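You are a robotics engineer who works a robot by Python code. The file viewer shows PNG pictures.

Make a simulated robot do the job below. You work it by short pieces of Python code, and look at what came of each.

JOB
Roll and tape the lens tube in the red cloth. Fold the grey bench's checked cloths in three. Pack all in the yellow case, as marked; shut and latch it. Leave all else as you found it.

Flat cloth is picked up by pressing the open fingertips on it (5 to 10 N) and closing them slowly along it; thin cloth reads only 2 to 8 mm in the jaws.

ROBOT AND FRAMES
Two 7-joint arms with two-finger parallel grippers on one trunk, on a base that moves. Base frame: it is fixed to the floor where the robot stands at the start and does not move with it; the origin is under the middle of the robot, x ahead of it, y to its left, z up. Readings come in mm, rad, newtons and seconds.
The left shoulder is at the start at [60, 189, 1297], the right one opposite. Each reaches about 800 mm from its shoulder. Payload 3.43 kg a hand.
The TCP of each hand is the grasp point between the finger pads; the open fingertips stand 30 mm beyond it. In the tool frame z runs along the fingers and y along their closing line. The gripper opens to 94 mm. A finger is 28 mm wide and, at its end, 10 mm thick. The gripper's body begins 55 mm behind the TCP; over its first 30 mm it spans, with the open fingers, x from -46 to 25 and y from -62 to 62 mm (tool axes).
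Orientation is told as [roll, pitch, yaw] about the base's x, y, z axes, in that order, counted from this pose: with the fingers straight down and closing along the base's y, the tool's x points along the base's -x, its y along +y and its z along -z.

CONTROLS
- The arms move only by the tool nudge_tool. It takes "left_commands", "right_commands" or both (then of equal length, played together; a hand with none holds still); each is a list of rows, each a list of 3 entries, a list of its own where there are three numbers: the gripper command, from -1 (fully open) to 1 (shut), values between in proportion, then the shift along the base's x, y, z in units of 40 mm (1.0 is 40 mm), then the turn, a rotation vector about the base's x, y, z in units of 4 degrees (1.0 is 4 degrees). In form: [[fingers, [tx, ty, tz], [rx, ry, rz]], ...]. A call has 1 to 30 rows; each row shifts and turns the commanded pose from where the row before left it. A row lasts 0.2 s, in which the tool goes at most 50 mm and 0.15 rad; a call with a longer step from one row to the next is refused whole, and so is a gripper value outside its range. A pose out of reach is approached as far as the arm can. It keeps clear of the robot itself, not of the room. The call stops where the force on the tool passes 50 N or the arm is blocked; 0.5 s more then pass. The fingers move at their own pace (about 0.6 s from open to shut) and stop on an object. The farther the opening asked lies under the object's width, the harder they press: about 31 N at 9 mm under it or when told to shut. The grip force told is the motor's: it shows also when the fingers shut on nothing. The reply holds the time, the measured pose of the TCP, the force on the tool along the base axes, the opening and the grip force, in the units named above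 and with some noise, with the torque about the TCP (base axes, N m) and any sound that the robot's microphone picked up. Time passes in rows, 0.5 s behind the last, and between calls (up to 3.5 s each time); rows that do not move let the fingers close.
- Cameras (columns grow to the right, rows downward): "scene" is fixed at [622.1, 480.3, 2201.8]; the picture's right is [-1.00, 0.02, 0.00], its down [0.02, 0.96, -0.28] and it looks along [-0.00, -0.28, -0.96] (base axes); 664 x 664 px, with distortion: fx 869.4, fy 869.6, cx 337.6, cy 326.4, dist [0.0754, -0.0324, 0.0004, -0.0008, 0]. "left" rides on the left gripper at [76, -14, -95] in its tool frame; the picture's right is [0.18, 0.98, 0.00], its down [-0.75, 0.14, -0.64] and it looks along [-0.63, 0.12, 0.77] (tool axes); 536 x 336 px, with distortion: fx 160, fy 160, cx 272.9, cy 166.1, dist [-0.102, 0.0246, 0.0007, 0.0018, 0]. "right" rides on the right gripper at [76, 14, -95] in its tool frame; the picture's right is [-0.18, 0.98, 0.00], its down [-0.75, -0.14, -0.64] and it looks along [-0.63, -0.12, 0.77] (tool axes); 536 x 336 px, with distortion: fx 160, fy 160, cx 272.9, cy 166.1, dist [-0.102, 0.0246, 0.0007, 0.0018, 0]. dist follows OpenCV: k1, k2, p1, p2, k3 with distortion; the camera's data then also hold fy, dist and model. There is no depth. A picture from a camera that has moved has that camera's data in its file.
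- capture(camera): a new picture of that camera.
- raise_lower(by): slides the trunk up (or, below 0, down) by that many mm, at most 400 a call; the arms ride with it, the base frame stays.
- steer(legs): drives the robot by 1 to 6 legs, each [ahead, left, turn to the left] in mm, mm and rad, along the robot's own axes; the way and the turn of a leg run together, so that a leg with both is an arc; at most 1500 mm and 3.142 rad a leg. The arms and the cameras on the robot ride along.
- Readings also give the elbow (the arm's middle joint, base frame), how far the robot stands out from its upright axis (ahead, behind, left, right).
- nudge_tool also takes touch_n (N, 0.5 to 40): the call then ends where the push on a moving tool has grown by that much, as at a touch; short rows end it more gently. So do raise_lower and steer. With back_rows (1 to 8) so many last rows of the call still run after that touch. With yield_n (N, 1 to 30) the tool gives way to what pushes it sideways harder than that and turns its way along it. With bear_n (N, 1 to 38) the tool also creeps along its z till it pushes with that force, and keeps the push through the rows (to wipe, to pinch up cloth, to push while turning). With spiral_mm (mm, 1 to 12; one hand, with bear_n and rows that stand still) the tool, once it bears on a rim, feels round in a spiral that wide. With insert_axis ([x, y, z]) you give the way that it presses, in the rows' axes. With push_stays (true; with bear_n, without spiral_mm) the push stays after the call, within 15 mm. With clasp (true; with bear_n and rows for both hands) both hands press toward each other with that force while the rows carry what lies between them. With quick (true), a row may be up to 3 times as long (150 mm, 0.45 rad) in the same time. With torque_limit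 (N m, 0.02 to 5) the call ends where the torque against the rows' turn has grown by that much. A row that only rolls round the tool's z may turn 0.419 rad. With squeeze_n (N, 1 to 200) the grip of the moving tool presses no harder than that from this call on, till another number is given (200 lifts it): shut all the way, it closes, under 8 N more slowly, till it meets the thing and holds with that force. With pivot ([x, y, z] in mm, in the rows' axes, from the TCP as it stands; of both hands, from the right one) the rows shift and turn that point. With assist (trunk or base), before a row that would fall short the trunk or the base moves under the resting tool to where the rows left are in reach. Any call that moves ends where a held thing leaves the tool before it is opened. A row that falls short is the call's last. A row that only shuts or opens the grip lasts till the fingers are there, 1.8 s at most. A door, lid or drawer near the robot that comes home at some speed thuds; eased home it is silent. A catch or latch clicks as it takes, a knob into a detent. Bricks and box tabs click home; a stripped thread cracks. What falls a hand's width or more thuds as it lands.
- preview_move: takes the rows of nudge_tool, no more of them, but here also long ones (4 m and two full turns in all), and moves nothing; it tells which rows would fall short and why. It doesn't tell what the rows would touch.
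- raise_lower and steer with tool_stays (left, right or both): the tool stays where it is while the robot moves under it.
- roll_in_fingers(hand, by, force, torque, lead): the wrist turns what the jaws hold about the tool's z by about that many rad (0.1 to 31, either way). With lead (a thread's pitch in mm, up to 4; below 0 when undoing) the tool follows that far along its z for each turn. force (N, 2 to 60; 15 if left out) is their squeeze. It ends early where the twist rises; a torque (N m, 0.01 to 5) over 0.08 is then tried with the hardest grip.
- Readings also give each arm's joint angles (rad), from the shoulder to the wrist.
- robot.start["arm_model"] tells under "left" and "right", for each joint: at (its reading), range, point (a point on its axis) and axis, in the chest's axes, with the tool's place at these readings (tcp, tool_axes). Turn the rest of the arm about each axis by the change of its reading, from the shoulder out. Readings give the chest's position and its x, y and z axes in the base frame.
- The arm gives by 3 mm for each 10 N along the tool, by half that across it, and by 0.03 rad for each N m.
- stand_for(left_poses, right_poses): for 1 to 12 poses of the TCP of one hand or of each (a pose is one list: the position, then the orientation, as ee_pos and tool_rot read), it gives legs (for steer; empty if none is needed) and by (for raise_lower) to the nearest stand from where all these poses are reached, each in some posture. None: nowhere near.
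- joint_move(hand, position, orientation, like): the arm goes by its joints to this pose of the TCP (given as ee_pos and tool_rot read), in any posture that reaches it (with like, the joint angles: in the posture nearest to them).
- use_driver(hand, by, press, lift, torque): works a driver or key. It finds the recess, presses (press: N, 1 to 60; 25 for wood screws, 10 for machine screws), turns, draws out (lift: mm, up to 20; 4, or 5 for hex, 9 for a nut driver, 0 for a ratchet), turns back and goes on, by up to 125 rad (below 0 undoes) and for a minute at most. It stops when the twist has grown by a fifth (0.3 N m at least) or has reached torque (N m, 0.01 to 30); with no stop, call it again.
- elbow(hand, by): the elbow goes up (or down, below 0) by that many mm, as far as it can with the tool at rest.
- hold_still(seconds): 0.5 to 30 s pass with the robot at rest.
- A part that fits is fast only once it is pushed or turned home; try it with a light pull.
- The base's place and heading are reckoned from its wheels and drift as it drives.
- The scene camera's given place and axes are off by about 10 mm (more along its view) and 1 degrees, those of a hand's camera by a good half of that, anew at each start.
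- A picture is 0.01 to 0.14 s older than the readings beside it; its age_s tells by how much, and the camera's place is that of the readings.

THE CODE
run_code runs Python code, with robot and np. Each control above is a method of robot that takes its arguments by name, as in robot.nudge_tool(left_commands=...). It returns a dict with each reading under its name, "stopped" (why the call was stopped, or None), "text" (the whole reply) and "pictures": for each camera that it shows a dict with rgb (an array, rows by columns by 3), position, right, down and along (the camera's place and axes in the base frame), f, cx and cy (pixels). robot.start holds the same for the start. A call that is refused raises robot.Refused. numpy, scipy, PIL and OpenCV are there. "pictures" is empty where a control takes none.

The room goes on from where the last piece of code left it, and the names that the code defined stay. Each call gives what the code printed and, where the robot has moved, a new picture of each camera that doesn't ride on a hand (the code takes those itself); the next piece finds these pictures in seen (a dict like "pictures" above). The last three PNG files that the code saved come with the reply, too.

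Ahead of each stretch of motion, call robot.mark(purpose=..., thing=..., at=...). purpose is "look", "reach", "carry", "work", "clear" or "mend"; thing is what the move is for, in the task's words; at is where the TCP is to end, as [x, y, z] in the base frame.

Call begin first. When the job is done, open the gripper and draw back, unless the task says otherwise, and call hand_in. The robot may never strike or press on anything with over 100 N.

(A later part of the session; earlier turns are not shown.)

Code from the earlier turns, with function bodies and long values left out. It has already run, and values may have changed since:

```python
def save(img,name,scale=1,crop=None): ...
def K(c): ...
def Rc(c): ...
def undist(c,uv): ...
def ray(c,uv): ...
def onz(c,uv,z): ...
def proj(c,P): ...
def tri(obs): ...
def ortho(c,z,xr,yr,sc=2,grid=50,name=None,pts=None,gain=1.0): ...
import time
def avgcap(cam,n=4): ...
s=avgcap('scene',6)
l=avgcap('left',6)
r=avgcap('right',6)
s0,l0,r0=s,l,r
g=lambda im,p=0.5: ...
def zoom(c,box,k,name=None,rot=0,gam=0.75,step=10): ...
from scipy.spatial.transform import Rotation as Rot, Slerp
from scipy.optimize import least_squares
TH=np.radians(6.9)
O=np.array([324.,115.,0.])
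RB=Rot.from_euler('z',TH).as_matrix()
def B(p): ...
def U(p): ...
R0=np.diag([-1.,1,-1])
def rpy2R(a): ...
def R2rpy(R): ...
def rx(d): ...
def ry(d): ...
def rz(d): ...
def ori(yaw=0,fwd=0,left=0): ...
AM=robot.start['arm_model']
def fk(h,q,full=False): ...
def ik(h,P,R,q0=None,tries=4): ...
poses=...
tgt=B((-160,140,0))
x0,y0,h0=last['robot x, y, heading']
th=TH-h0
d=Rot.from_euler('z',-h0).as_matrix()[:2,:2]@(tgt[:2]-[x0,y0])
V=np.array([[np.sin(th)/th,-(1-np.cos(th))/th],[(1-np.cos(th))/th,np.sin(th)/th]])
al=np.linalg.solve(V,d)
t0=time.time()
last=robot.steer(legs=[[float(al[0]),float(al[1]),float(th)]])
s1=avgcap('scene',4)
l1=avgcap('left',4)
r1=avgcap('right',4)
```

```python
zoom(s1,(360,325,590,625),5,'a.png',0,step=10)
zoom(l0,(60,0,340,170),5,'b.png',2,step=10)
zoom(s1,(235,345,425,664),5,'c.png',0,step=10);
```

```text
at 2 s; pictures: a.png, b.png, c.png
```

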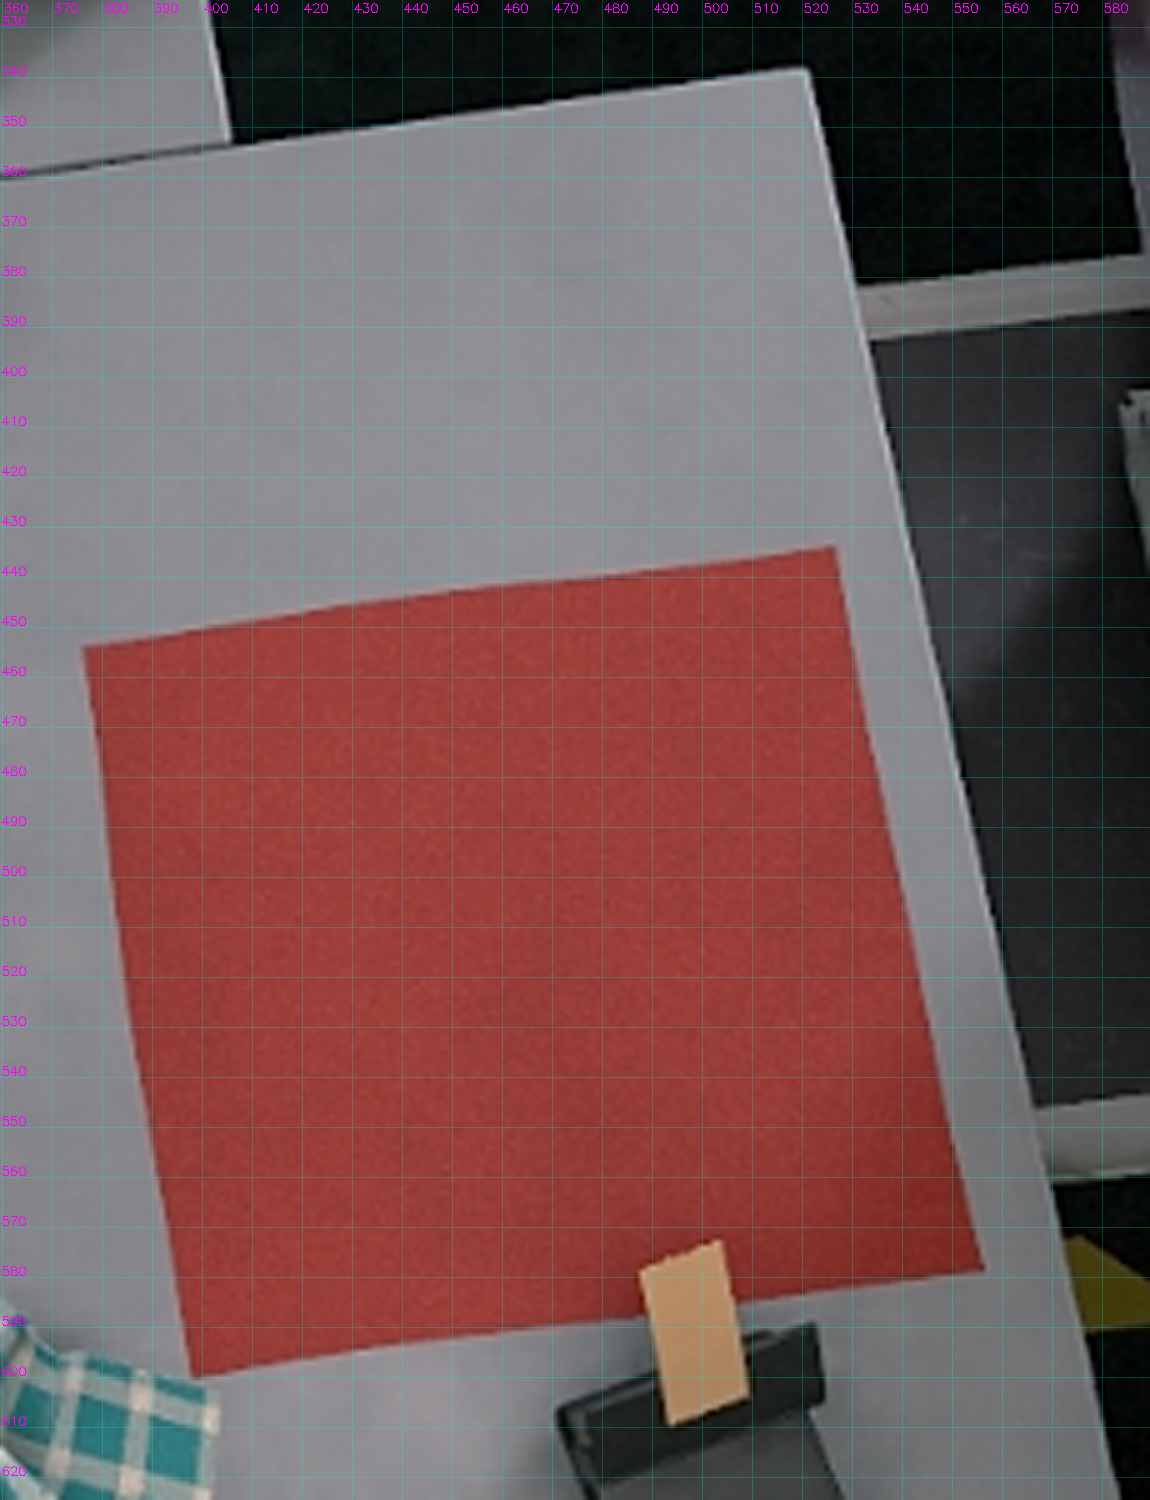

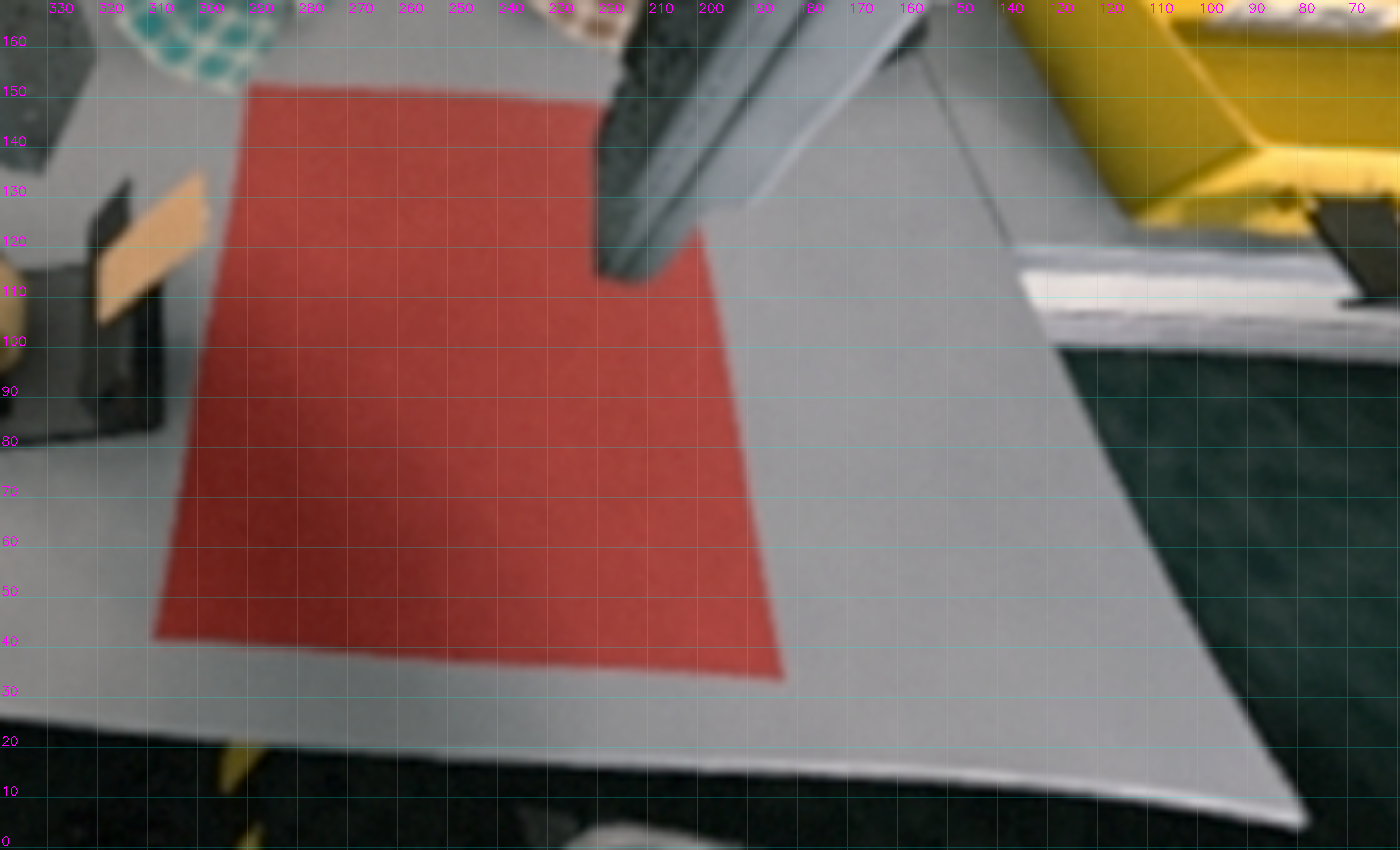

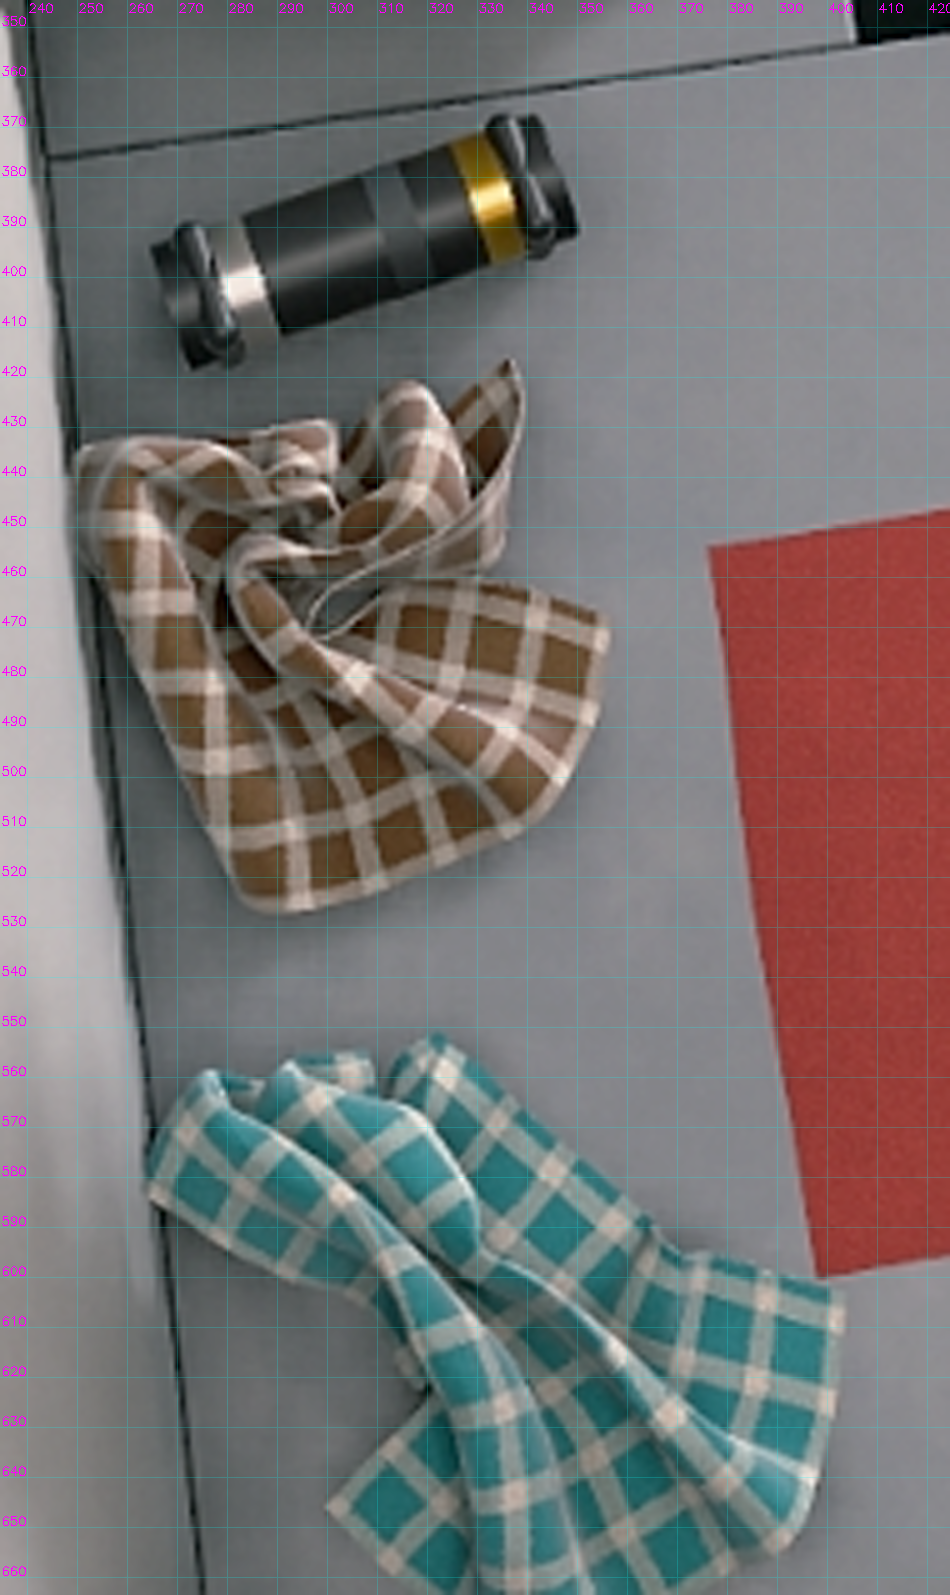

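```python
MOUNT={'left':(np.array([76,-14,-95.]),np.array([[0.18,0.98,0],[-0.75,0.14,-0.64],[-0.63,0.12,0.77]]))}
views={'s':('scene',s1,1),'l0':('left',l0,0),'r0':('right',r0,0),'l1':('left',l1,1),'r1':('right',r1,1)}
# tool-frame cameras from the readings
def toolcam(c,pos,rot):
    R=rpy2R(rot); o=dict(c); o['position']=R.T@(np.array(c['position'])-pos)
    for k in('right','down','along'): o[k]=R.T@np.array(c[k])
    return o
TC={h:toolcam(c,np.array(last[h+'_ee_pos']),last[h+'_tool_rot']) for h,c in(('left',l1),('right',r1))}
for h in TC: print(h,TC[h]['position'].round(1),Rc(TC[h]).round(3).tolist())
obs={
'rFR':{'s':(376.2,454),'l1':(55.5,62.5),'r1':(405,70),'r0':(492,109.2)},
'rFL':{'s':(397.8,600.3),'l0':(290,152.5),'l1':(172.3,82.5),'r1':(522.5,43)},
'rNR':{'s':(526.7,433.7),'l0':(182.5,33.3)},
'rNL':{'s':(556.7,578.7),'l0':(309,41.5)},
'bNR':{'s':(521.2,338),'l0':(77.5,3.7)},
'bJ':{'s':(406,353.3),'l0':(136.5,120.5),'r0':(435.5,103),'r1':(341.5,46)},
'bSh':{'s':(366.5,119.5),'r0':(285.5,141),'r1':(169,90)},
'cNL':{'s':(392,301),'l0':(87,139.5),'r0':(429.5,125),'r1':(320.5,64)},
'cNR':{'s':(364,136),'r1':(183,97)},
'cFL':{'s':(267,319),'l0':(132,198),'r0':(411,179),'r1':(323,148)},
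'lidL':{'s':(229,278),'l0':(74,291.5),'r0':(466,248)},
'labBL':{'s':(257.5,294),'l0':(116,211),'r1':(315.5,161)},
'labTL':{'s':(235,268),'l0':(76.5,267.5),'r0':(440,233.5)},
'divR':{'s':(295.5,154.5),'r1':(211.5,136)},
't1':{'s':(487.3,578.7),'l0':(299,135.5)},'t2':{'s':(504.2,572.2),'l0':(297.7,121.3)},
't3':{'s':(493.3,610),'l0':(320,118)},'t4':{'s':(509.7,603.8),'l0':(319.7,104.3)},
'brC':{'s':(356.7,468),'l1':(79.5,85.5),'r1':(409,83)},
'brT':{'s':(336.5,416.5),'l1':(32,86.7),'r1':(376,96.5)},
'tlC':{'s':(403.5,602.5),'l1':(174,79.5),'l0':(292,151)},
}
onbench={'rFR':1.5,'rFL':1.5,'rNR':1.5,'rNL':1.5,'bNR':0,'bJ':0,'bSh':0}
tips={'left':[((1,-1),(220.5,114.5)),((-1,-1),(220.5,139)),((1,1),(331,135)),((-1,1),(320.5,157))],
      'right':[((1,1),(331.5,121)),((-1,1),(330.5,148)),((1,-1),(223.5,139)),((-1,-1),(233,162))]}
def corr(c,p):
    o=dict(c); R=Rc(c); o['position']=np.array(c['position'])+R.T@p[:3]
    R2=Rot.from_rotvec(np.radians(p[3:6])).as_matrix()@R
    o['right'],o['down'],o['along']=R2; return o
def drift(c,p):
    o=dict(c); R=rz(p[2]); o['position']=R@(np.array(c['position'])-[300,200,0])+[300+p[0],200+p[1],0]
    for k in('right','down','along'): o[k]=R@np.array(c[k])
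    return o
touchz=[]
def bundle(verbose=True):
    names=list(obs); hv=[k for k in views if k!='s']
    P0=np.array([tri([(views[k][1],uv) for k,uv in obs[n].items()])[0] for n in names])
    def unpack(x):
        M={'scene':x[0:6],'left':x[6:12],'right':x[12:18]}; dr=x[18:21]; zb=x[21]; w=x[22]
        pv=x[23:23+6*len(hv)].reshape(-1,6); P=x[23+6*len(hv):].reshape(-1,3)
        C={}
        for k,(cam,c,ep) in views.items():
            c=corr(c,M[cam])
            if k!='s': c=corr(c,pv[hv.index(k)])
            if ep==0: c=drift(c,dr)
            C[k]=c
        return M,dr,zb,w,pv,P,C
    def f(x):
        M,dr,zb,w,pv,P,C=unpack(x); r=[]
        for k in views:
            idx=[i for i,n in enumerate(names) if k in obs[n]]
            if idx: r+=list(((proj(C[k],P[idx])-np.array([obs[names[i]][k] for i in idx]))/0.7).ravel())
        for i,n in enumerate(names):
            if n in onbench: r.append((P[i,2]-zb-onbench[n])/1.0)
        for h in tips:
            c=corr(TC[h],M[h])
            r+=list(((proj(c,[[a*w,b*47,30] for (a,b),uv in tips[h]])-np.array([uv for _,uv in tips[h]]))/1.0).ravel())
        r+=list(M['scene']/[10,10,15,1,1,1])+list(M['left']/[5,5,5,.6,.6,.6])+list(M['right']/[5,5,5,.6,.6,.6])+list(dr/[4,4,.4])+list((pv/[2,2,2,.25,.25,.25]).ravel())+[(w-14)/3]
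        r+=[(zb-z)/1.0 for z in touchz]
        return np.array(r)
    x0=np.r_[np.zeros(21),870,14,np.zeros(6*len(hv)),P0.ravel()]
    o=least_squares(f,x0,loss='soft_l1',f_scale=1.5)
    M,dr,zb,w,pv,P,C=unpack(o.x)
    if verbose:
        print('cost',o.cost,{k:v.round(2).tolist() for k,v in M.items()},'drift',dr.round(2),'zb',zb,'w',w); print(dict(zip(hv,pv.round(1).tolist())))
        for i,n in enumerate(names): print(n,U(P[i]).round(1),{k:np.linalg.norm(proj(C[k],P[i])[0]-uv).round(1).item() for k,uv in obs[n].items()})
    return M,zb,dict(zip(names,P)),C
CM,ZB,PT,CC=bundle()
```

```text
left [ 75.6 -14.7 -95.4] [[0.183, 0.983, 0.001], [-0.753, 0.141, -0.643], [-0.632, 0.117, 0.766]]
right [ 76.2  15.4 -96.1] [[-0.184, 0.983, 0.001], [-0.754, -0.14, -0.642], [-0.631, -0.119, 0.767]]
cost 22.41999262047107 {'scene': [-0.86, 7.9, -27.84, -0.62, 0.91, 0.3], 'left': [-2.26, 2.81, 6.32, 0.4, -0.6, 0.72], 'right': [-4.45, -0.08, 4.04, -0.34, 0.3, 0.55]} drift [1.61 0.99 0.05] zb 854.6691952722683 w 12.62274673672493
{'l0': [-0.7, 1.6, -0.4, 0.1, -0.1, 0.1], 'r0': [0.6, -1.0, 0.1, -0.0, 0.1, 0.1], 'l1': [0.2, 0.3, 0.2, 0.0, -0.0, -0.0], 'r1': [-1.0, -1.0, 0.2, -0.1, -0.1, 0.0]}
rFR [274.5 142.3 856.1] {'s': 0.3, 'l1': 0.2, 'r1': 0.8, 'r0': 1.1}
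rFL [273.2 361.1 856.1] {'s': 0.3, 'l0': 0.7, 'l1': 0.4, 'r1': 0.5}
rNR [ 35.5 140.7 856.2] {'s': 0.2, 'l0': 0.2}
rNL [ 33.9 360.  856.2] {'s': 0.2, 'l0': 0.2}
bNR [ 13.9 -14.9 854.6] {'s': 0.4, 'l0': 0.2}
bJ [204.  -15.4 854.8] {'s': 0.8, 'l0': 1.1, 'r0': 1.0, 'r1': 0.8}
bSh [ 208.3 -447.8  854.8] {'s': 0.3, 'r0': 0.2, 'r1': 0.6}
cNL [219.7 -81.4 929.9] {'s': 0.3, 'l0': 0.5, 'r0': 0.0, 'r1': 0.4}
cNR [ 223.5 -377.5  924.8] {'s': 0.3, 'r1': 0.4}
cFL [417.7 -79.7 927.9] {'s': 0.5, 'l0': 1.5, 'r0': 0.5, 'r1': 0.5}
lidL [ 450.6  -74.8 1135.4] {'s': 0.5, 'l0': 0.5, 'r0': 0.1}
labBL [ 425.6 -107.3  968.5] {'s': 0.2, 'l0': 0.3, 'r1': 0.4}
labTL [ 444.3 -103.7 1098.3] {'s': 0.4, 'l0': 0.2, 'r0': 0.3}
divR [ 340.9 -370.9  900.2] {'s': 0.4, 'r1': 0.7}
t1 [154.4 347.4 978. ] {'s': 0.2, 'l0': 0.2}
t2 [130.5 341.4 980.2] {'s': 0.1, 'l0': 0.1}
t3 [145.4 390.  923.8] {'s': 0.4, 'l0': 0.6}
t4 [121.1 384.4 923.1] {'s': 0.0, 'l0': 0.0}
brC [308.2 159.7 857.2] {'s': 0.1, 'l1': 0.2, 'r1': 0.2}
brT [328.8  76.  862.9] {'s': 0.2, 'l1': 0.1, 'r1': 0.4}
tlC [265.9 365.4 856.4] {'s': 0.1, 'l1': 0.2, 'l0': 0.1}
at 2 s; pictures: none, as the robot has not moved
```

```python
from scipy.interpolate import PchipInterpolator
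GR={'left':94.,'right':94.}
def pose(h): return U(last[h+'_ee_pos']), RB.T@rpy2R(last[h+'_tool_rot'])
def cap(cam,n=3):
    return corr(avgcap(cam,n),CM[cam])
def bc(c):
    o=dict(c); o['position']=U(c['position'])
    for k in('right','down','along'): o[k]=RB.T@np.array(c[k])
    return o
def look(cam,n=3): return bc(cap(cam,n))
def plan(W,v=180,w=35,ease=True,n=None,start=None):
    "W: {hand:[(pos,R,opening),...]} in the bench frame; None keeps"
    D={}
    for h,wp in W.items():
        p,R=(start or {}).get(h) or pose(h); o=GR[h]; Ps=[p];Rs=[R];Os=[o]
        for x in wp:
            x=tuple(x)+(None,)*(3-len(x))
            p=p if x[0] is None else np.array(x[0],float); R=R if x[1] is None else x[1]; o=o if x[2] is None else x[2]
            Ps.append(p);Rs.append(R);Os.append(o)
        D[h]=(np.array(Ps),Rot.from_matrix(np.array(Rs)),np.array(Os,float))
    m=len(Ps)-1; vv=np.broadcast_to(v,m); dur=np.full(m,0.1)
    for h,(P,R,o) in D.items():
        dur=np.maximum(dur,np.linalg.norm(np.diff(P,axis=0),axis=1)/vv)
        dur=np.maximum(dur,np.degrees((R[1:]*R[:-1].inv()).magnitude())/w)
    T=np.r_[0,np.cumsum(dur)]; N=n or max(1,int(np.ceil(T[-1]/0.2))+(2 if ease else 0))
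    while True:
        wt=np.ones(N)
        if ease and N>=4: wt[0]=wt[-1]=0.3; wt[1]=wt[-2]=0.72
        ts=np.minimum(np.r_[0,np.cumsum(wt)]/wt.sum()*T[-1],T[-1]); out={}; ok=True; traj={}
        for h,(P,R,o) in D.items():
            p=PchipInterpolator(T,P)(ts); r=Slerp(T,R)(ts); oo=np.interp(ts,T,o)
            dp=np.diff(p,axis=0)@RB.T; dr=(r[1:]*r[:-1].inv()).as_rotvec()@RB.T
            if np.linalg.norm(dp,axis=1).max()>49 or np.linalg.norm(dr,axis=1).max()>0.148: ok=False
            out[h]=[[float(np.clip(1-2*oo[i+1]/94,-1,1)),(dp[i]/40).tolist(),(dr[i]/np.radians(4)).tolist()] for i in range(N)]
            traj[h]=(p,r)
        if ok: break
        N+=1
    return out,traj
def angs(R):
    z=R[:,2]; fwd=np.degrees(np.arcsin(z[0])); left=np.degrees(np.arctan2(z[1],-z[2]))
    M=(rx(left)@ry(-fwd)).T@R@R0
    return np.round([np.degrees(np.arctan2(M[1,0],M[0,0])),fwd,left],1)
def rep(hs=('left','right')):
    for h in hs:
        p,R=pose(h); print(h,'p',p.round(1),'yaw/fwd/left',angs(R),'F',(RB.T@np.array(last[h+'_wrist_force'])).round(1),'open',last[h+'_opening'],'grip',last[h+'_grip_force'])
    keys=set(last)
    ex=[x for x in last['text'].split('\n') if x.split(':')[0] not in keys]
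    print('t',last['clock'],'stopped:',last['stopped'],ex,[(k,last[k]) for k in keys-set(robot.start)])
def send(rows,quiet=False,**kw):
    global last
    N=len(next(iter(rows.values()))); k=-(-N//30); sz=-(-N//k)
    for i in range(0,N,sz):
        last=robot.nudge_tool(**{h+'_commands':r[i:i+sz] for h,r in rows.items()},**kw)
        for h,r in rows.items(): GR[h]=(1-r[i:i+sz][-1][0])*47
        if last['stopped']: break
    if not quiet: rep(list(rows))
    return last
def go(L=None,R=None,v=180,w=35,ease=True,n=None,hold=0,pre=False,quiet=False,**kw):
    W={h:x for h,x in(('left',L),('right',R)) if x is not None}
    rows,traj=plan(W,v,w,ease,n)
    for h in rows: rows[h]+= [[rows[h][-1][0],[0,0,0],[0,0,0]]]*hold
    if pre:
        N=len(next(iter(rows.values())))
        if N>30: rows,_=plan(W,v,w,False,None); 
        print(N,'rows:',robot.preview_move(**{h+'_commands':r[:30] for h,r in rows.items()})['text']); return
    return send(rows,quiet,**kw)
def mark(purpose,thing,at): robot.mark(purpose=purpose,thing=thing,at=B(at).round(0).tolist())
S=bc(CC['s'])
a=onz(S,(268.5,406),ZB+23); b=onz(S,(346.5,380),ZB+23)
print(a,b,(a+b)/2,np.linalg.norm(a-b),np.degrees(np.arctan2(*(a-b)[1::-1])),'dia',np.linalg.norm(onz(S,(295,384),ZB+23)-onz(S,(302.5,408),ZB+23)))
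rep()
go(L=[((200,520,1100),ori(-35)),((90,400,1080),ori(-90),32)],R=[((300,-40,1130),ori(5),80),((365,30,1000),ori(9),62)],pre=True)
```

```text
[433.5076809   48.16144569 877.66919527] [306.0358952   22.69257964 877.66919527] [369.77178805  35.42701266 877.66919527] 129.99122773967932 11.298915044168382 dia 40.69848671496022
left p [ 241.2  563.7 1099.2] yaw/fwd/left [-0.8 -0.5 -0.4] F [0.2 0.1 0.5] open 94.0 grip 0.0
right p [ 243.7 -171.1 1188.9] yaw/fwd/left [-0.9  0.1  0.1] F [0.1 0.2 0.1] open 94.0 grip 0.0
t 2.4 stopped: None [] []
15 rows: every row is in reach
at 2 s; pictures: scene
```

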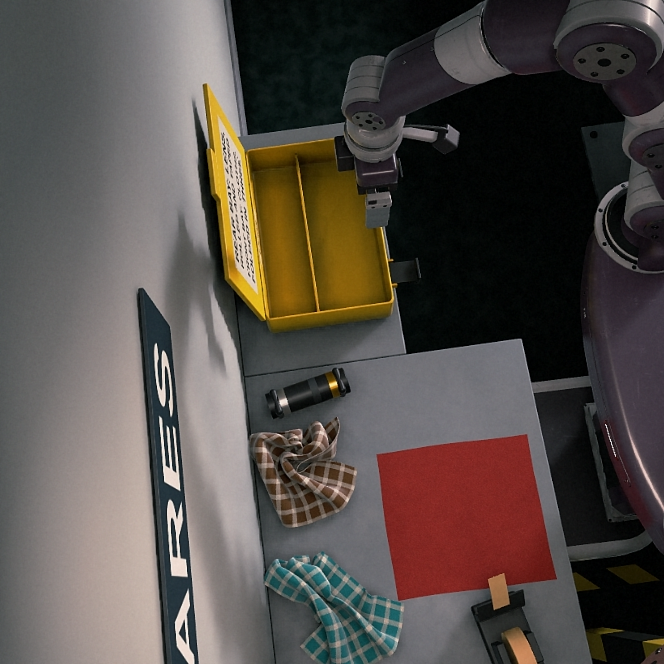

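```python
mark('reach','lens tube',(366,34,975))
t0=time.time()
go(L=[((200,520,1100),ori(-35)),((90,400,1080),ori(-90),32)],R=[((300,-30,1120),ori(6),80),((366,34,975),ori(11),62)],v=220,w=40)
print(time.time()-t0)
l2=avgcap('left',4); r2=avgcap('right',4)
zoom(l2,(60,0,480,210),3.5,'a.png',2,step=20); zoom(r2,(60,0,536,210),3.2,'b.png',2,step=20)
for nm,c in(('l',corr(l2,CM['left'])),('r',corr(r2,CM['right']))):
    print(nm,{n:proj(c,P)[0].round(1).tolist() for n,P in PT.items() if (proj(c,P)[0]>0).all() and (proj(c,P)[0]<[536,336]).all()})
```

```text
left p [  88.5  398.2 1081.6] yaw/fwd/left [-90.2   0.3  -0.1] F [0.1 0.1 0.5] open 31.1 grip 0.1
right p [363.9  32.3 975.8] yaw/fwd/left [11.1  0.1 -0.1] F [0.  0.1 0.1] open 62.6 grip 0.1
t 6.6 stopped: None [] [("right joints allow a turn about the tool's z of", [2.967, -2.967]), ("left joints allow a turn about the tool's z of", [3.84, -1.571])]
5.1262359619140625
l {'rFR': [316.9, 188.1], 'rFL': [353.1, 121.0], 'rNR': [236.0, 177.5], 'rNL': [241.4, 98.4], 'bNR': [227.9, 208.0], 'bJ': [281.7, 214.3], 'bSh': [263.9, 257.3], 'cNL': [282.6, 243.1], 'cNR': [268.8, 267.3], 'cFL': [333.8, 245.6], 'lidL': [363.5, 315.5], 'labBL': [335.2, 259.6], 'labTL': [351.9, 301.5], 'divR': [292.1, 262.9], 't1': [309.8, 148.7], 't2': [293.4, 150.1], 't3': [307.1, 106.6], 't4': [291.3, 106.8], 'brC': [329.8, 185.8], 'brT': [325.2, 204.9], 'tlC': [351.1, 118.5]}
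r {'rFR': [382.7, 30.0], 'cFL': [185.1, 172.0], 'labBL': [149.1, 201.4], 'brC': [385.8, 66.5], 'brT': [314.6, 82.0]}
at 7 s; pictures: scene, a.png, b.png
```

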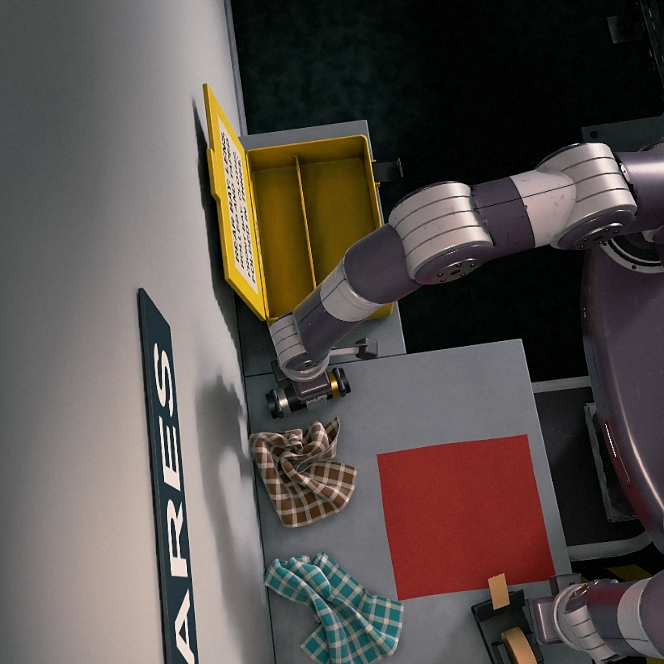

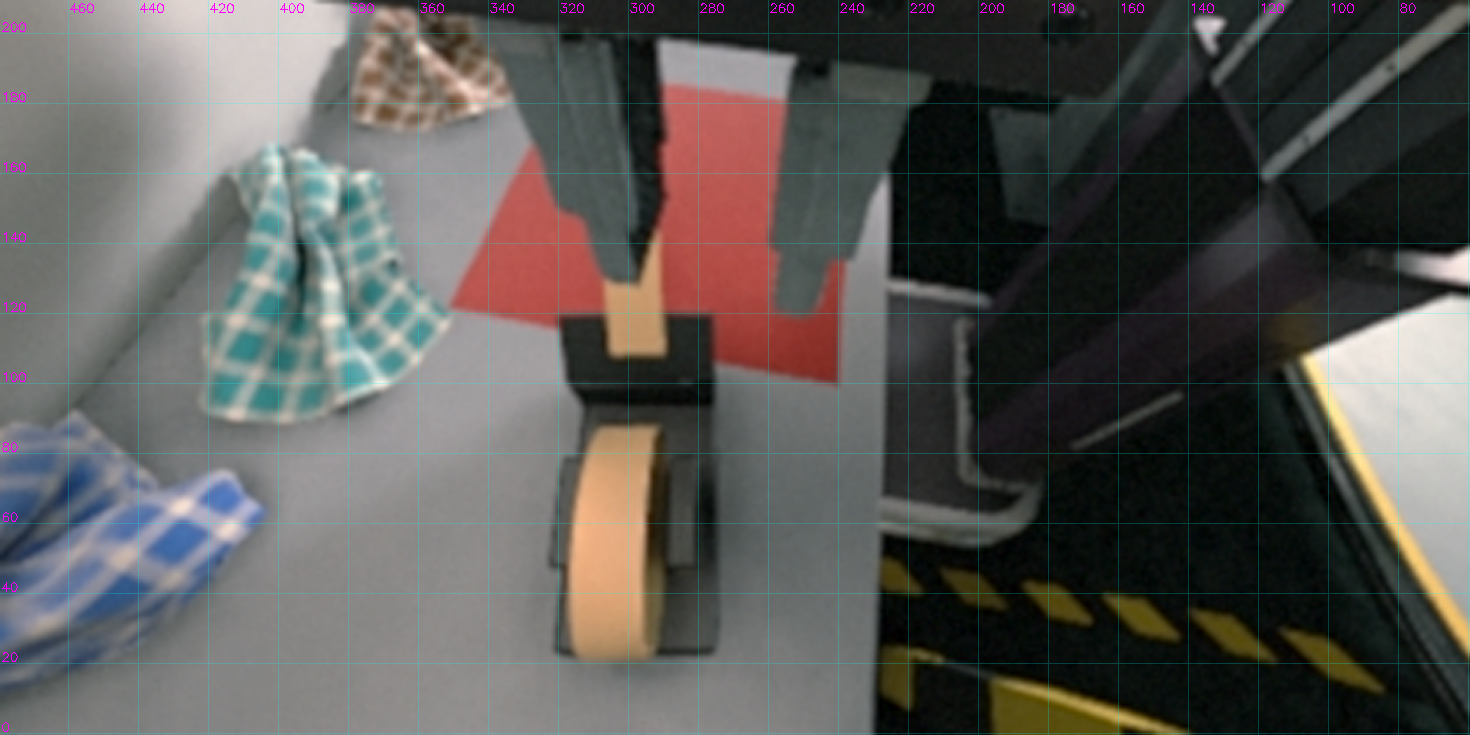

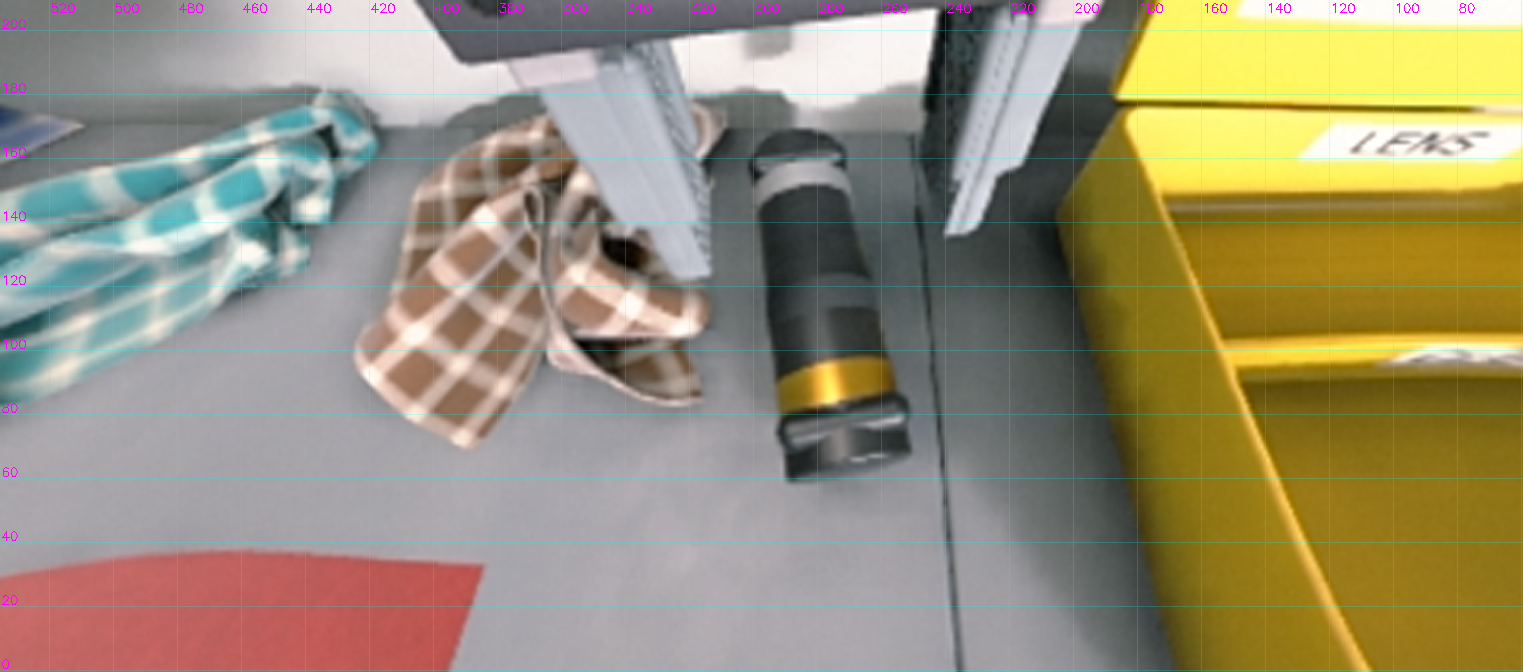

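```python
views['l2']=('left',l2,1); views['r2']=('right',r2,1)
for n,uv in {'rFL':(351,122),'rNL':(240,99.5),'t3':(305.5,108),'t4':(289,108),'tlC':(351,118.5)}.items(): obs[n]['l2']=uv
for n,uv in {'rFR':(384,33),'brC':(388,68.5),'brT':(315.5,82.5),'cFL':(183.5,174)}.items(): obs[n]['r2']=uv
obs['tubeN']={'s':(346.2,379.5),'r2':(270.2,63.2)}
CM,ZB,PT,CC=bundle()
S=bc(CC['s']); R2=bc(CC['r2'])
for c,a,b in((S,(268.5,405.5),(346.2,379.5)),(R2,(286,157),(270.2,63.2))):
    print(onz(c,a,ZB+23).round(1),onz(c,b,ZB+23).round(1))
```

```text
cost 27.89775069432951 {'scene': [1.16, 6.27, -27.91, -0.56, 0.98, 0.38], 'left': [-2.24, 2.86, 5.87, 0.39, -0.62, 0.72], 'right': [-4.79, -0.12, 4.03, -0.34, 0.16, 0.67]} drift [1.73 0.69 0.09] zb 856.1303074475177 w 12.645542876838666
{'l0': [-0.8, 1.7, -1.0, 0.1, -0.1, 0.1], 'r0': [0.8, -0.6, 0.1, 0.0, 0.1, 0.1], 'l1': [-0.2, 0.1, 0.0, 0.0, 0.0, -0.0], 'r1': [-0.9, -0.6, -0.2, -0.1, -0.0, -0.0], 'l2': [1.3, -0.5, -0.2, -0.0, -0.1, -0.0], 'r2': [-0.2, -1.7, 0.3, -0.1, -0.1, 0.2]}
rFR [274.4 142.3 857.6] {'s': 0.3, 'l1': 0.5, 'r1': 0.7, 'r0': 1.3, 'r2': 0.6}
rFL [272.  360.7 857.6] {'s': 0.5, 'l0': 0.6, 'l1': 0.1, 'r1': 0.6, 'l2': 0.8}
rNR [ 35.2 140.4 857.7] {'s': 0.2, 'l0': 0.2}
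rNL [ 33.2 359.4 857.7] {'s': 0.2, 'l0': 0.2, 'l2': 0.1}
bNR [ 13.8 -15.1 856. ] {'s': 0.4, 'l0': 0.2}
bJ [203.7 -15.4 856.2] {'s': 0.9, 'l0': 1.0, 'r0': 1.1, 'r1': 0.8}
bSh [ 209.  -447.   856.2] {'s': 0.3, 'r0': 0.1, 'r1': 0.6}
cNL [219.5 -81.4 931.2] {'s': 0.2, 'l0': 0.5, 'r0': 0.1, 'r1': 0.5}
cNR [ 223.8 -376.5  926.8] {'s': 0.3, 'r1': 0.3}
cFL [417.  -79.7 930. ] {'s': 1.0, 'l0': 1.3, 'r0': 0.5, 'r1': 0.6, 'r2': 0.3}
lidL [ 450.   -74.5 1136.6] {'s': 0.5, 'l0': 0.6, 'r0': 0.1}
labBL [ 425.1 -106.9  969.9] {'s': 0.3, 'l0': 0.3, 'r1': 0.4}
labTL [ 443.7 -103.3 1099.6] {'s': 0.3, 'l0': 0.2, 'r0': 0.3}
divR [ 341.1 -370.1  901.7] {'s': 0.4, 'r1': 0.8}
t1 [153.4 346.9 979.6] {'s': 0.2, 'l0': 0.2}
t2 [129.6 341.  981.9] {'s': 0.1, 'l0': 0.1}
t3 [144.5 389.4 926. ] {'s': 0.3, 'l0': 0.6, 'l2': 0.1}
t4 [120.  383.7 924.8] {'s': 0.2, 'l0': 0.2, 'l2': 0.4}
brC [307.5 160.3 859.1] {'s': 0.2, 'l1': 0.1, 'r1': 0.5, 'r2': 0.3}
brT [327.7  76.3 863.8] {'s': 0.6, 'l1': 0.4, 'r1': 0.1, 'r2': 0.5}
tlC [265.2 365.6 858.2] {'s': 0.5, 'l1': 0.1, 'l0': 0.3, 'l2': 1.0}
tubeN [306.2  23.3 884.8] {'s': 0.1, 'r2': 0.0}
[432.8  47.7 879.1] [306.   22.  879.1]
[425.9  47.3 879.1] [306.8  23.1 879.1]
at 7 s; pictures: none, as the robot has not moved
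```

```python
mark('reach','lens tube',(369.5,35,898))
go(R=[((369.5,35,935),ori(11.4),62),((369.5,35,898),None,62)],v=[120,70])
def grip(**k):
    hs={h:k.pop(h) for h in('left','right') if h in k}; n=k.pop('n',1); hold=k.pop('hold',0)
    rows={h:[[float(np.clip(1-2*(GR[h]+(o-GR[h])*(i+1)/n)/94,-1,1)),[0,0,0],[0,0,0]] for i in range(n)] for h,o in hs.items()}
    for h in rows: rows[h]+=[rows[h][-1]]*hold
    return send(rows,**k)
grip(right=0,squeeze_n=22)
c=look('right'); zoom(c,(120,0,440,210),3.5,'a.png',2,step=20);
```

```text
right p [369.5  35.6 897.3] yaw/fwd/left [11.1  0.  -0.1] F [ 0.   0.  -0.2] open 62.6 grip 0.0
t 8.3 stopped: None [] [("right joints allow a turn about the tool's z of", [2.967, -2.967])]
right p [369.4  35.2 897.7] yaw/fwd/left [11.2  0.1  0.3] F [0.5 0.5 0. ] open 41.4 grip 20.7
t 9.5 stopped: None [] [('left_mean force', [0.02, 0.13, 0.39]), ('right_mean force', [0.16, 0.07, 0.08]), ("right joints allow a turn about the tool's z of", [2.967, -2.967])]
at 10 s; pictures: scene, a.png
```

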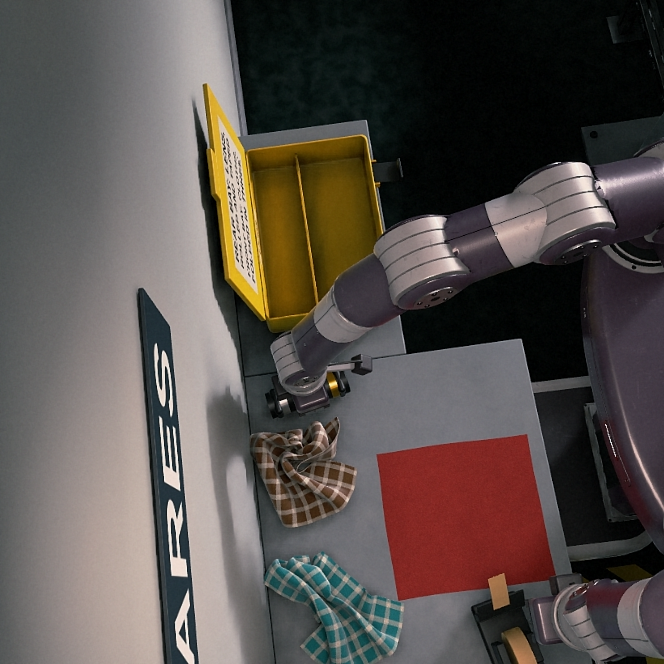

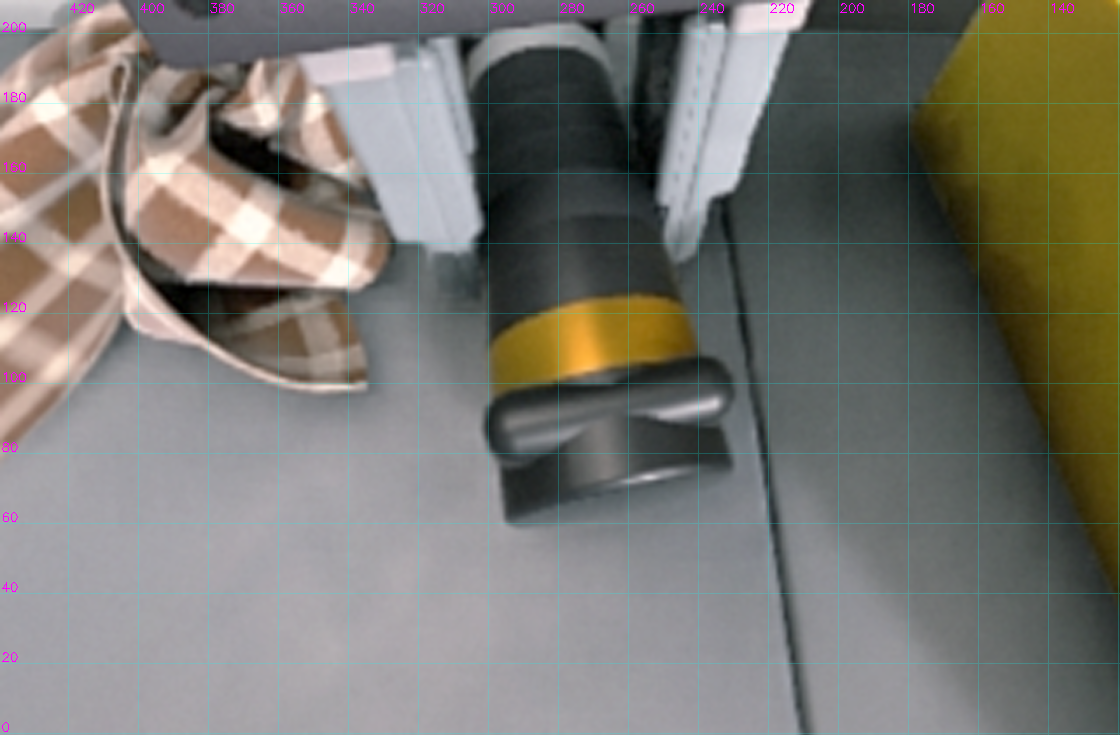

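```python
mark('carry','lens tube',(118.5,250,899))
go(R=[((365,36,945),ori(12)),((260,130,975),ori(50)),((125,243,940),ori(90.5)),((118.5,250,907),ori(90.5))],v=[130,200,200,90],w=45)
go(R=[((118.5,250,893),)],v=20,ease=False,touch_n=2.5)
c=look('right'); zoom(c,(60,0,480,210),3.2,'a.png',2,step=20);
```

```text
right p [118.4 250.3 906.7] yaw/fwd/left [90.7  0.1 -0.2] F [ 0.   0.1 -2.5] open 41.2 grip 19.6
t 13.1 stopped: None [] [("right joints allow a turn about the tool's z of", [3.491, -2.443])]
right p [118.3 250.4 897.9] yaw/fwd/left [90.7  0.1 -0.3] F [ 0.1  0.1 -2.5] open 41.2 grip 19.3
t 14.5 stopped: stopped in row 4 (right hand): the force on the tool changed by as much as was asked; the commanded pose now lies on the row's line, as far along as the tool got [] [("right joints allow a turn about the tool's z of", [3.491, -2.443]), ('stopped in row 4 (right hand)', "the force on the tool changed by as much as was asked; the commanded pose now lies on the row's line, as far along as the tool got")]
at 14 s; pictures: scene, a.png
```

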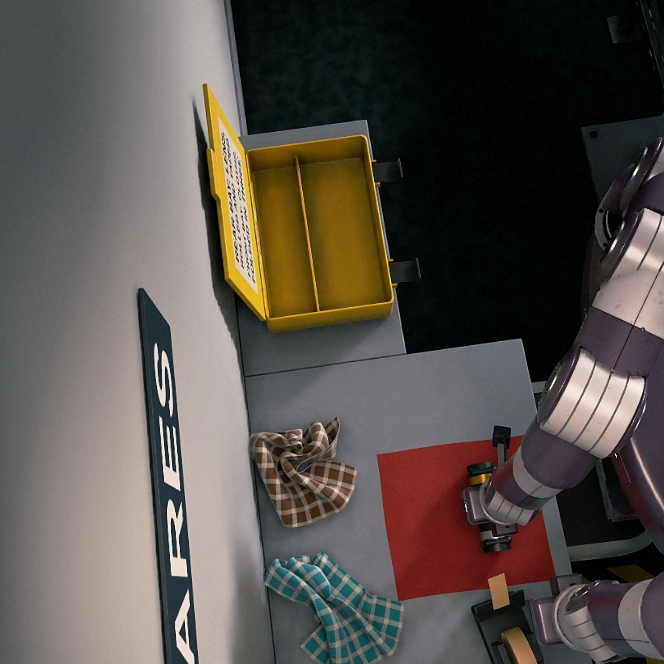

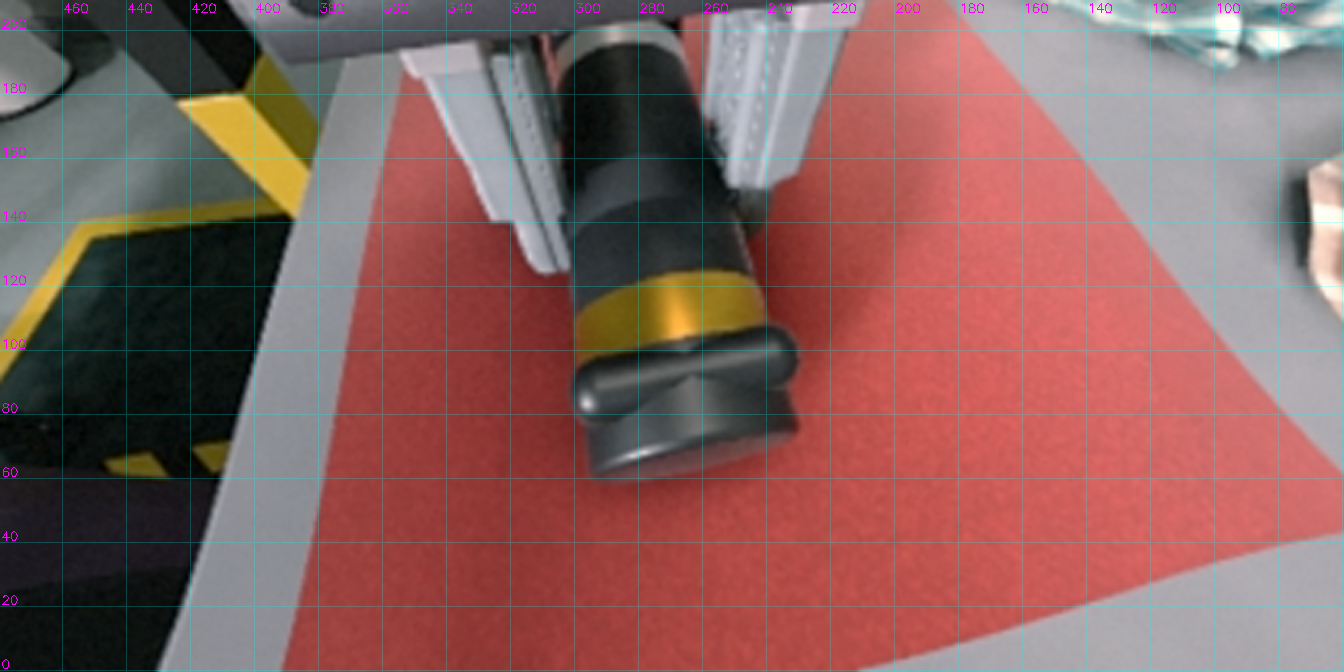

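```python
Lw=[((70,385,1078),ori(-90),30),((55,320,1040),ori(-90),28),((53,310,970),ori(-89.5),28),((53,310,897),None,28)]
Rw=[((118.3,250,950),ori(90.5),60),((75,185,965),None,45),((54,172,940),None,28),((54,172,897),None,28)]
mark('clear','lens tube',(118,250,950))
grip(right=60,squeeze_n=200,quiet=True)
go(L=Lw,R=Rw,pre=True)
```

```text
10 rows: left hand would fall short: row 6, 7, 8 (row 6: the arm would meet the robot's body; short by 31.0 mm and 0.0 rad; the last pose is in reach with the trunk moved by -250.0 mm; with assist the robot looks for a place from which the rows are in reach)
at 15 s; pictures: scene
```

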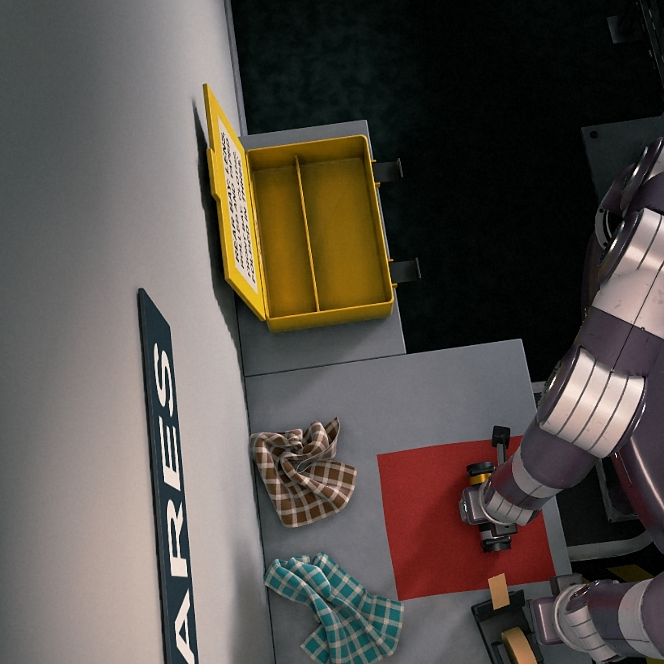

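```python
def pv(h,wp):
    rows,_=plan({h:wp},240,42,False)
    if len(rows[h])>30:
        rr=rows[h]; k=-(-len(rr)//30); o=[]
        for i in range(0,len(rr),k):
            ch=rr[i:i+k]; r=Rot.identity()
            for x in ch: r=Rot.from_rotvec(np.radians(4)*np.array(x[2]))*r
            o.append([ch[-1][0],np.sum([x[1] for x in ch],0).tolist(),(r.as_rotvec()/np.radians(4)).tolist()])
        rows[h]=o
    return robot.preview_move(**{h+'_commands':rows[h]})['text']
print(U(last['chest position']),last['left_joint angles'],last['right_joint angles'])
for u in (53,70,90,110):
    print(u,pv('left',[((u,310,1040),ori(-90)),((u,310,888),)]))
for f in (10,20):
    print('fwd',f,pv('left',[((53,310,1040),ori(-90,f)),((53,310,888),)]))
for v in (250,280,340): print('v',v,pv('left',[((53,v,1040),ori(-90)),((53,v,888),)]))
print(pv('right',[((118,250,950),),((54,172,940),),((54,172,888),)]))
def PB(p,R): return B(p).tolist()+R2rpy(RB@R).tolist()
print(robot.stand_for(left_poses=[PB((53,310,888),ori(-90)),PB((260,320,888),ori(-90)),PB((280,-125,900),ori(-90))],right_poses=[PB((54,172,888),ori(90)),PB((260,172,888),ori(90)),PB((375,-228,905),ori(90,15))]))
```

```text
[-154.79115261  137.59265632 1296.2       ] [0.398, 0.059, 0.639, 2.363, 0.037, 0.075, -1.998] [-0.963, 1.049, 0.365, 1.587, -0.026, 0.145, -0.604]
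53 left hand would fall short: row 3 (row 3: the arm would meet the robot's body; short by 10.0 mm and 0.0 rad; the last pose is in reach with the trunk moved by -50.0 mm; with assist the robot looks for a place from which the rows are in reach)
70 left hand would fall short: row 2, 3, 4, 5, 6, 7 (row 2: the arm would meet the other arm; short by 4.0 mm and 0.0 rad; no clear posture reaches the last pose from here; it does with the base -100.0 mm ahead and 0.0 to the left; it does with the tool turned by [-0.262, -0.035, 0.0] rad about the base axes; with assist the robot looks for a place from which the rows are in reach)
90 left hand would fall short: row 2, 3, 4, 5, 6, 7 (row 2: the arm would meet the other arm; short by 13.0 mm and 0.0 rad; no clear posture reaches the last pose from here; it does with the base -100.0 mm ahead and 0.0 to the left; it does with the tool turned by [-0.157, -0.209, 0.0] rad about the base axes; with assist the robot looks for a place from which the rows are in reach)
110 left hand would fall short: row 2, 3, 4, 5, 6, 7 (row 2: the arm would meet the other arm; short by 13.0 mm and 0.0 rad; no clear posture reaches the last pose from here; it does with the base -100.0 mm ahead and 0.0 to the left; it does with the tool turned by [-0.157, -0.209, 0.0] rad about the base axes; with assist the robot looks for a place from which the rows are in reach)
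fwd 10 left hand would fall short: row 2, 3, 4, 5 (row 2: joint 2 at its end (1 is at the shoulder); short by 29.0 mm and 0.052 rad; no clear posture reaches the last pose from here; it does with the base -71.0 mm ahead and -71.0 to the left; it does with the tool turned by [-0.209, 0.157, -0.035] rad about the base axes; with assist the robot looks for a place from which the rows are in reach)
fwd 20 left hand would fall short: row 1, 2, 3, 4, 5, 6, 7 (row 1: joint 2 at its end (1 is at the shoulder); short by 7.0 mm and 0.017 rad; no clear posture reaches the last pose from here; it does with the base -71.0 mm ahead and -71.0 to the left; it does with the tool turned by [0.07, -0.524, 0.0] rad about the base axes; with assist the robot looks for a place from which the rows are in reach)
v 250 left hand would fall short: row 3, 4, 5, 6, 7, 8, 9, 10 (row 3: the arm would meet the other arm; short by 35.0 mm and 0.0 rad; no clear posture reaches the last pose from here; it does with the base 0.0 mm ahead and -100.0 to the left; it does with the tool turned by [-0.524, -0.07, 0.0] rad about the base axes; with assist the robot looks for a place from which the rows are in reach)
v 280 left hand would fall short: row 3, 4, 5, 6, 7, 8 (row 3: the arm would meet the other arm; short by 30.0 mm and 0.0 rad; no clear posture reaches the last pose from here; it does with the base -71.0 mm ahead and -71.0 to the left; it does with the tool turned by [-0.262, -0.035, 0.0] rad about the base axes; with assist the robot looks for a place from which the rows are in reach)
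v 340 left hand would fall short: row 2, 3 (row 2: the arm would meet the robot's body; short by 5.0 mm and 0.0 rad; another posture of the arm reaches the last pose; with assist the robot looks for a place from which the rows are in reach)
every row is in reach
{'stopped': None, 'text': 'legs: [[75.0, -225.0, 0.0], [0.0, 0.0, 0.524]]\nby: -200.0', 'legs': [[75.0, -225.0, 0.0], [0.0, 0.0, 0.524]], 'by': -200.0, 'pictures': {}}
at 15 s; pictures: scene
```

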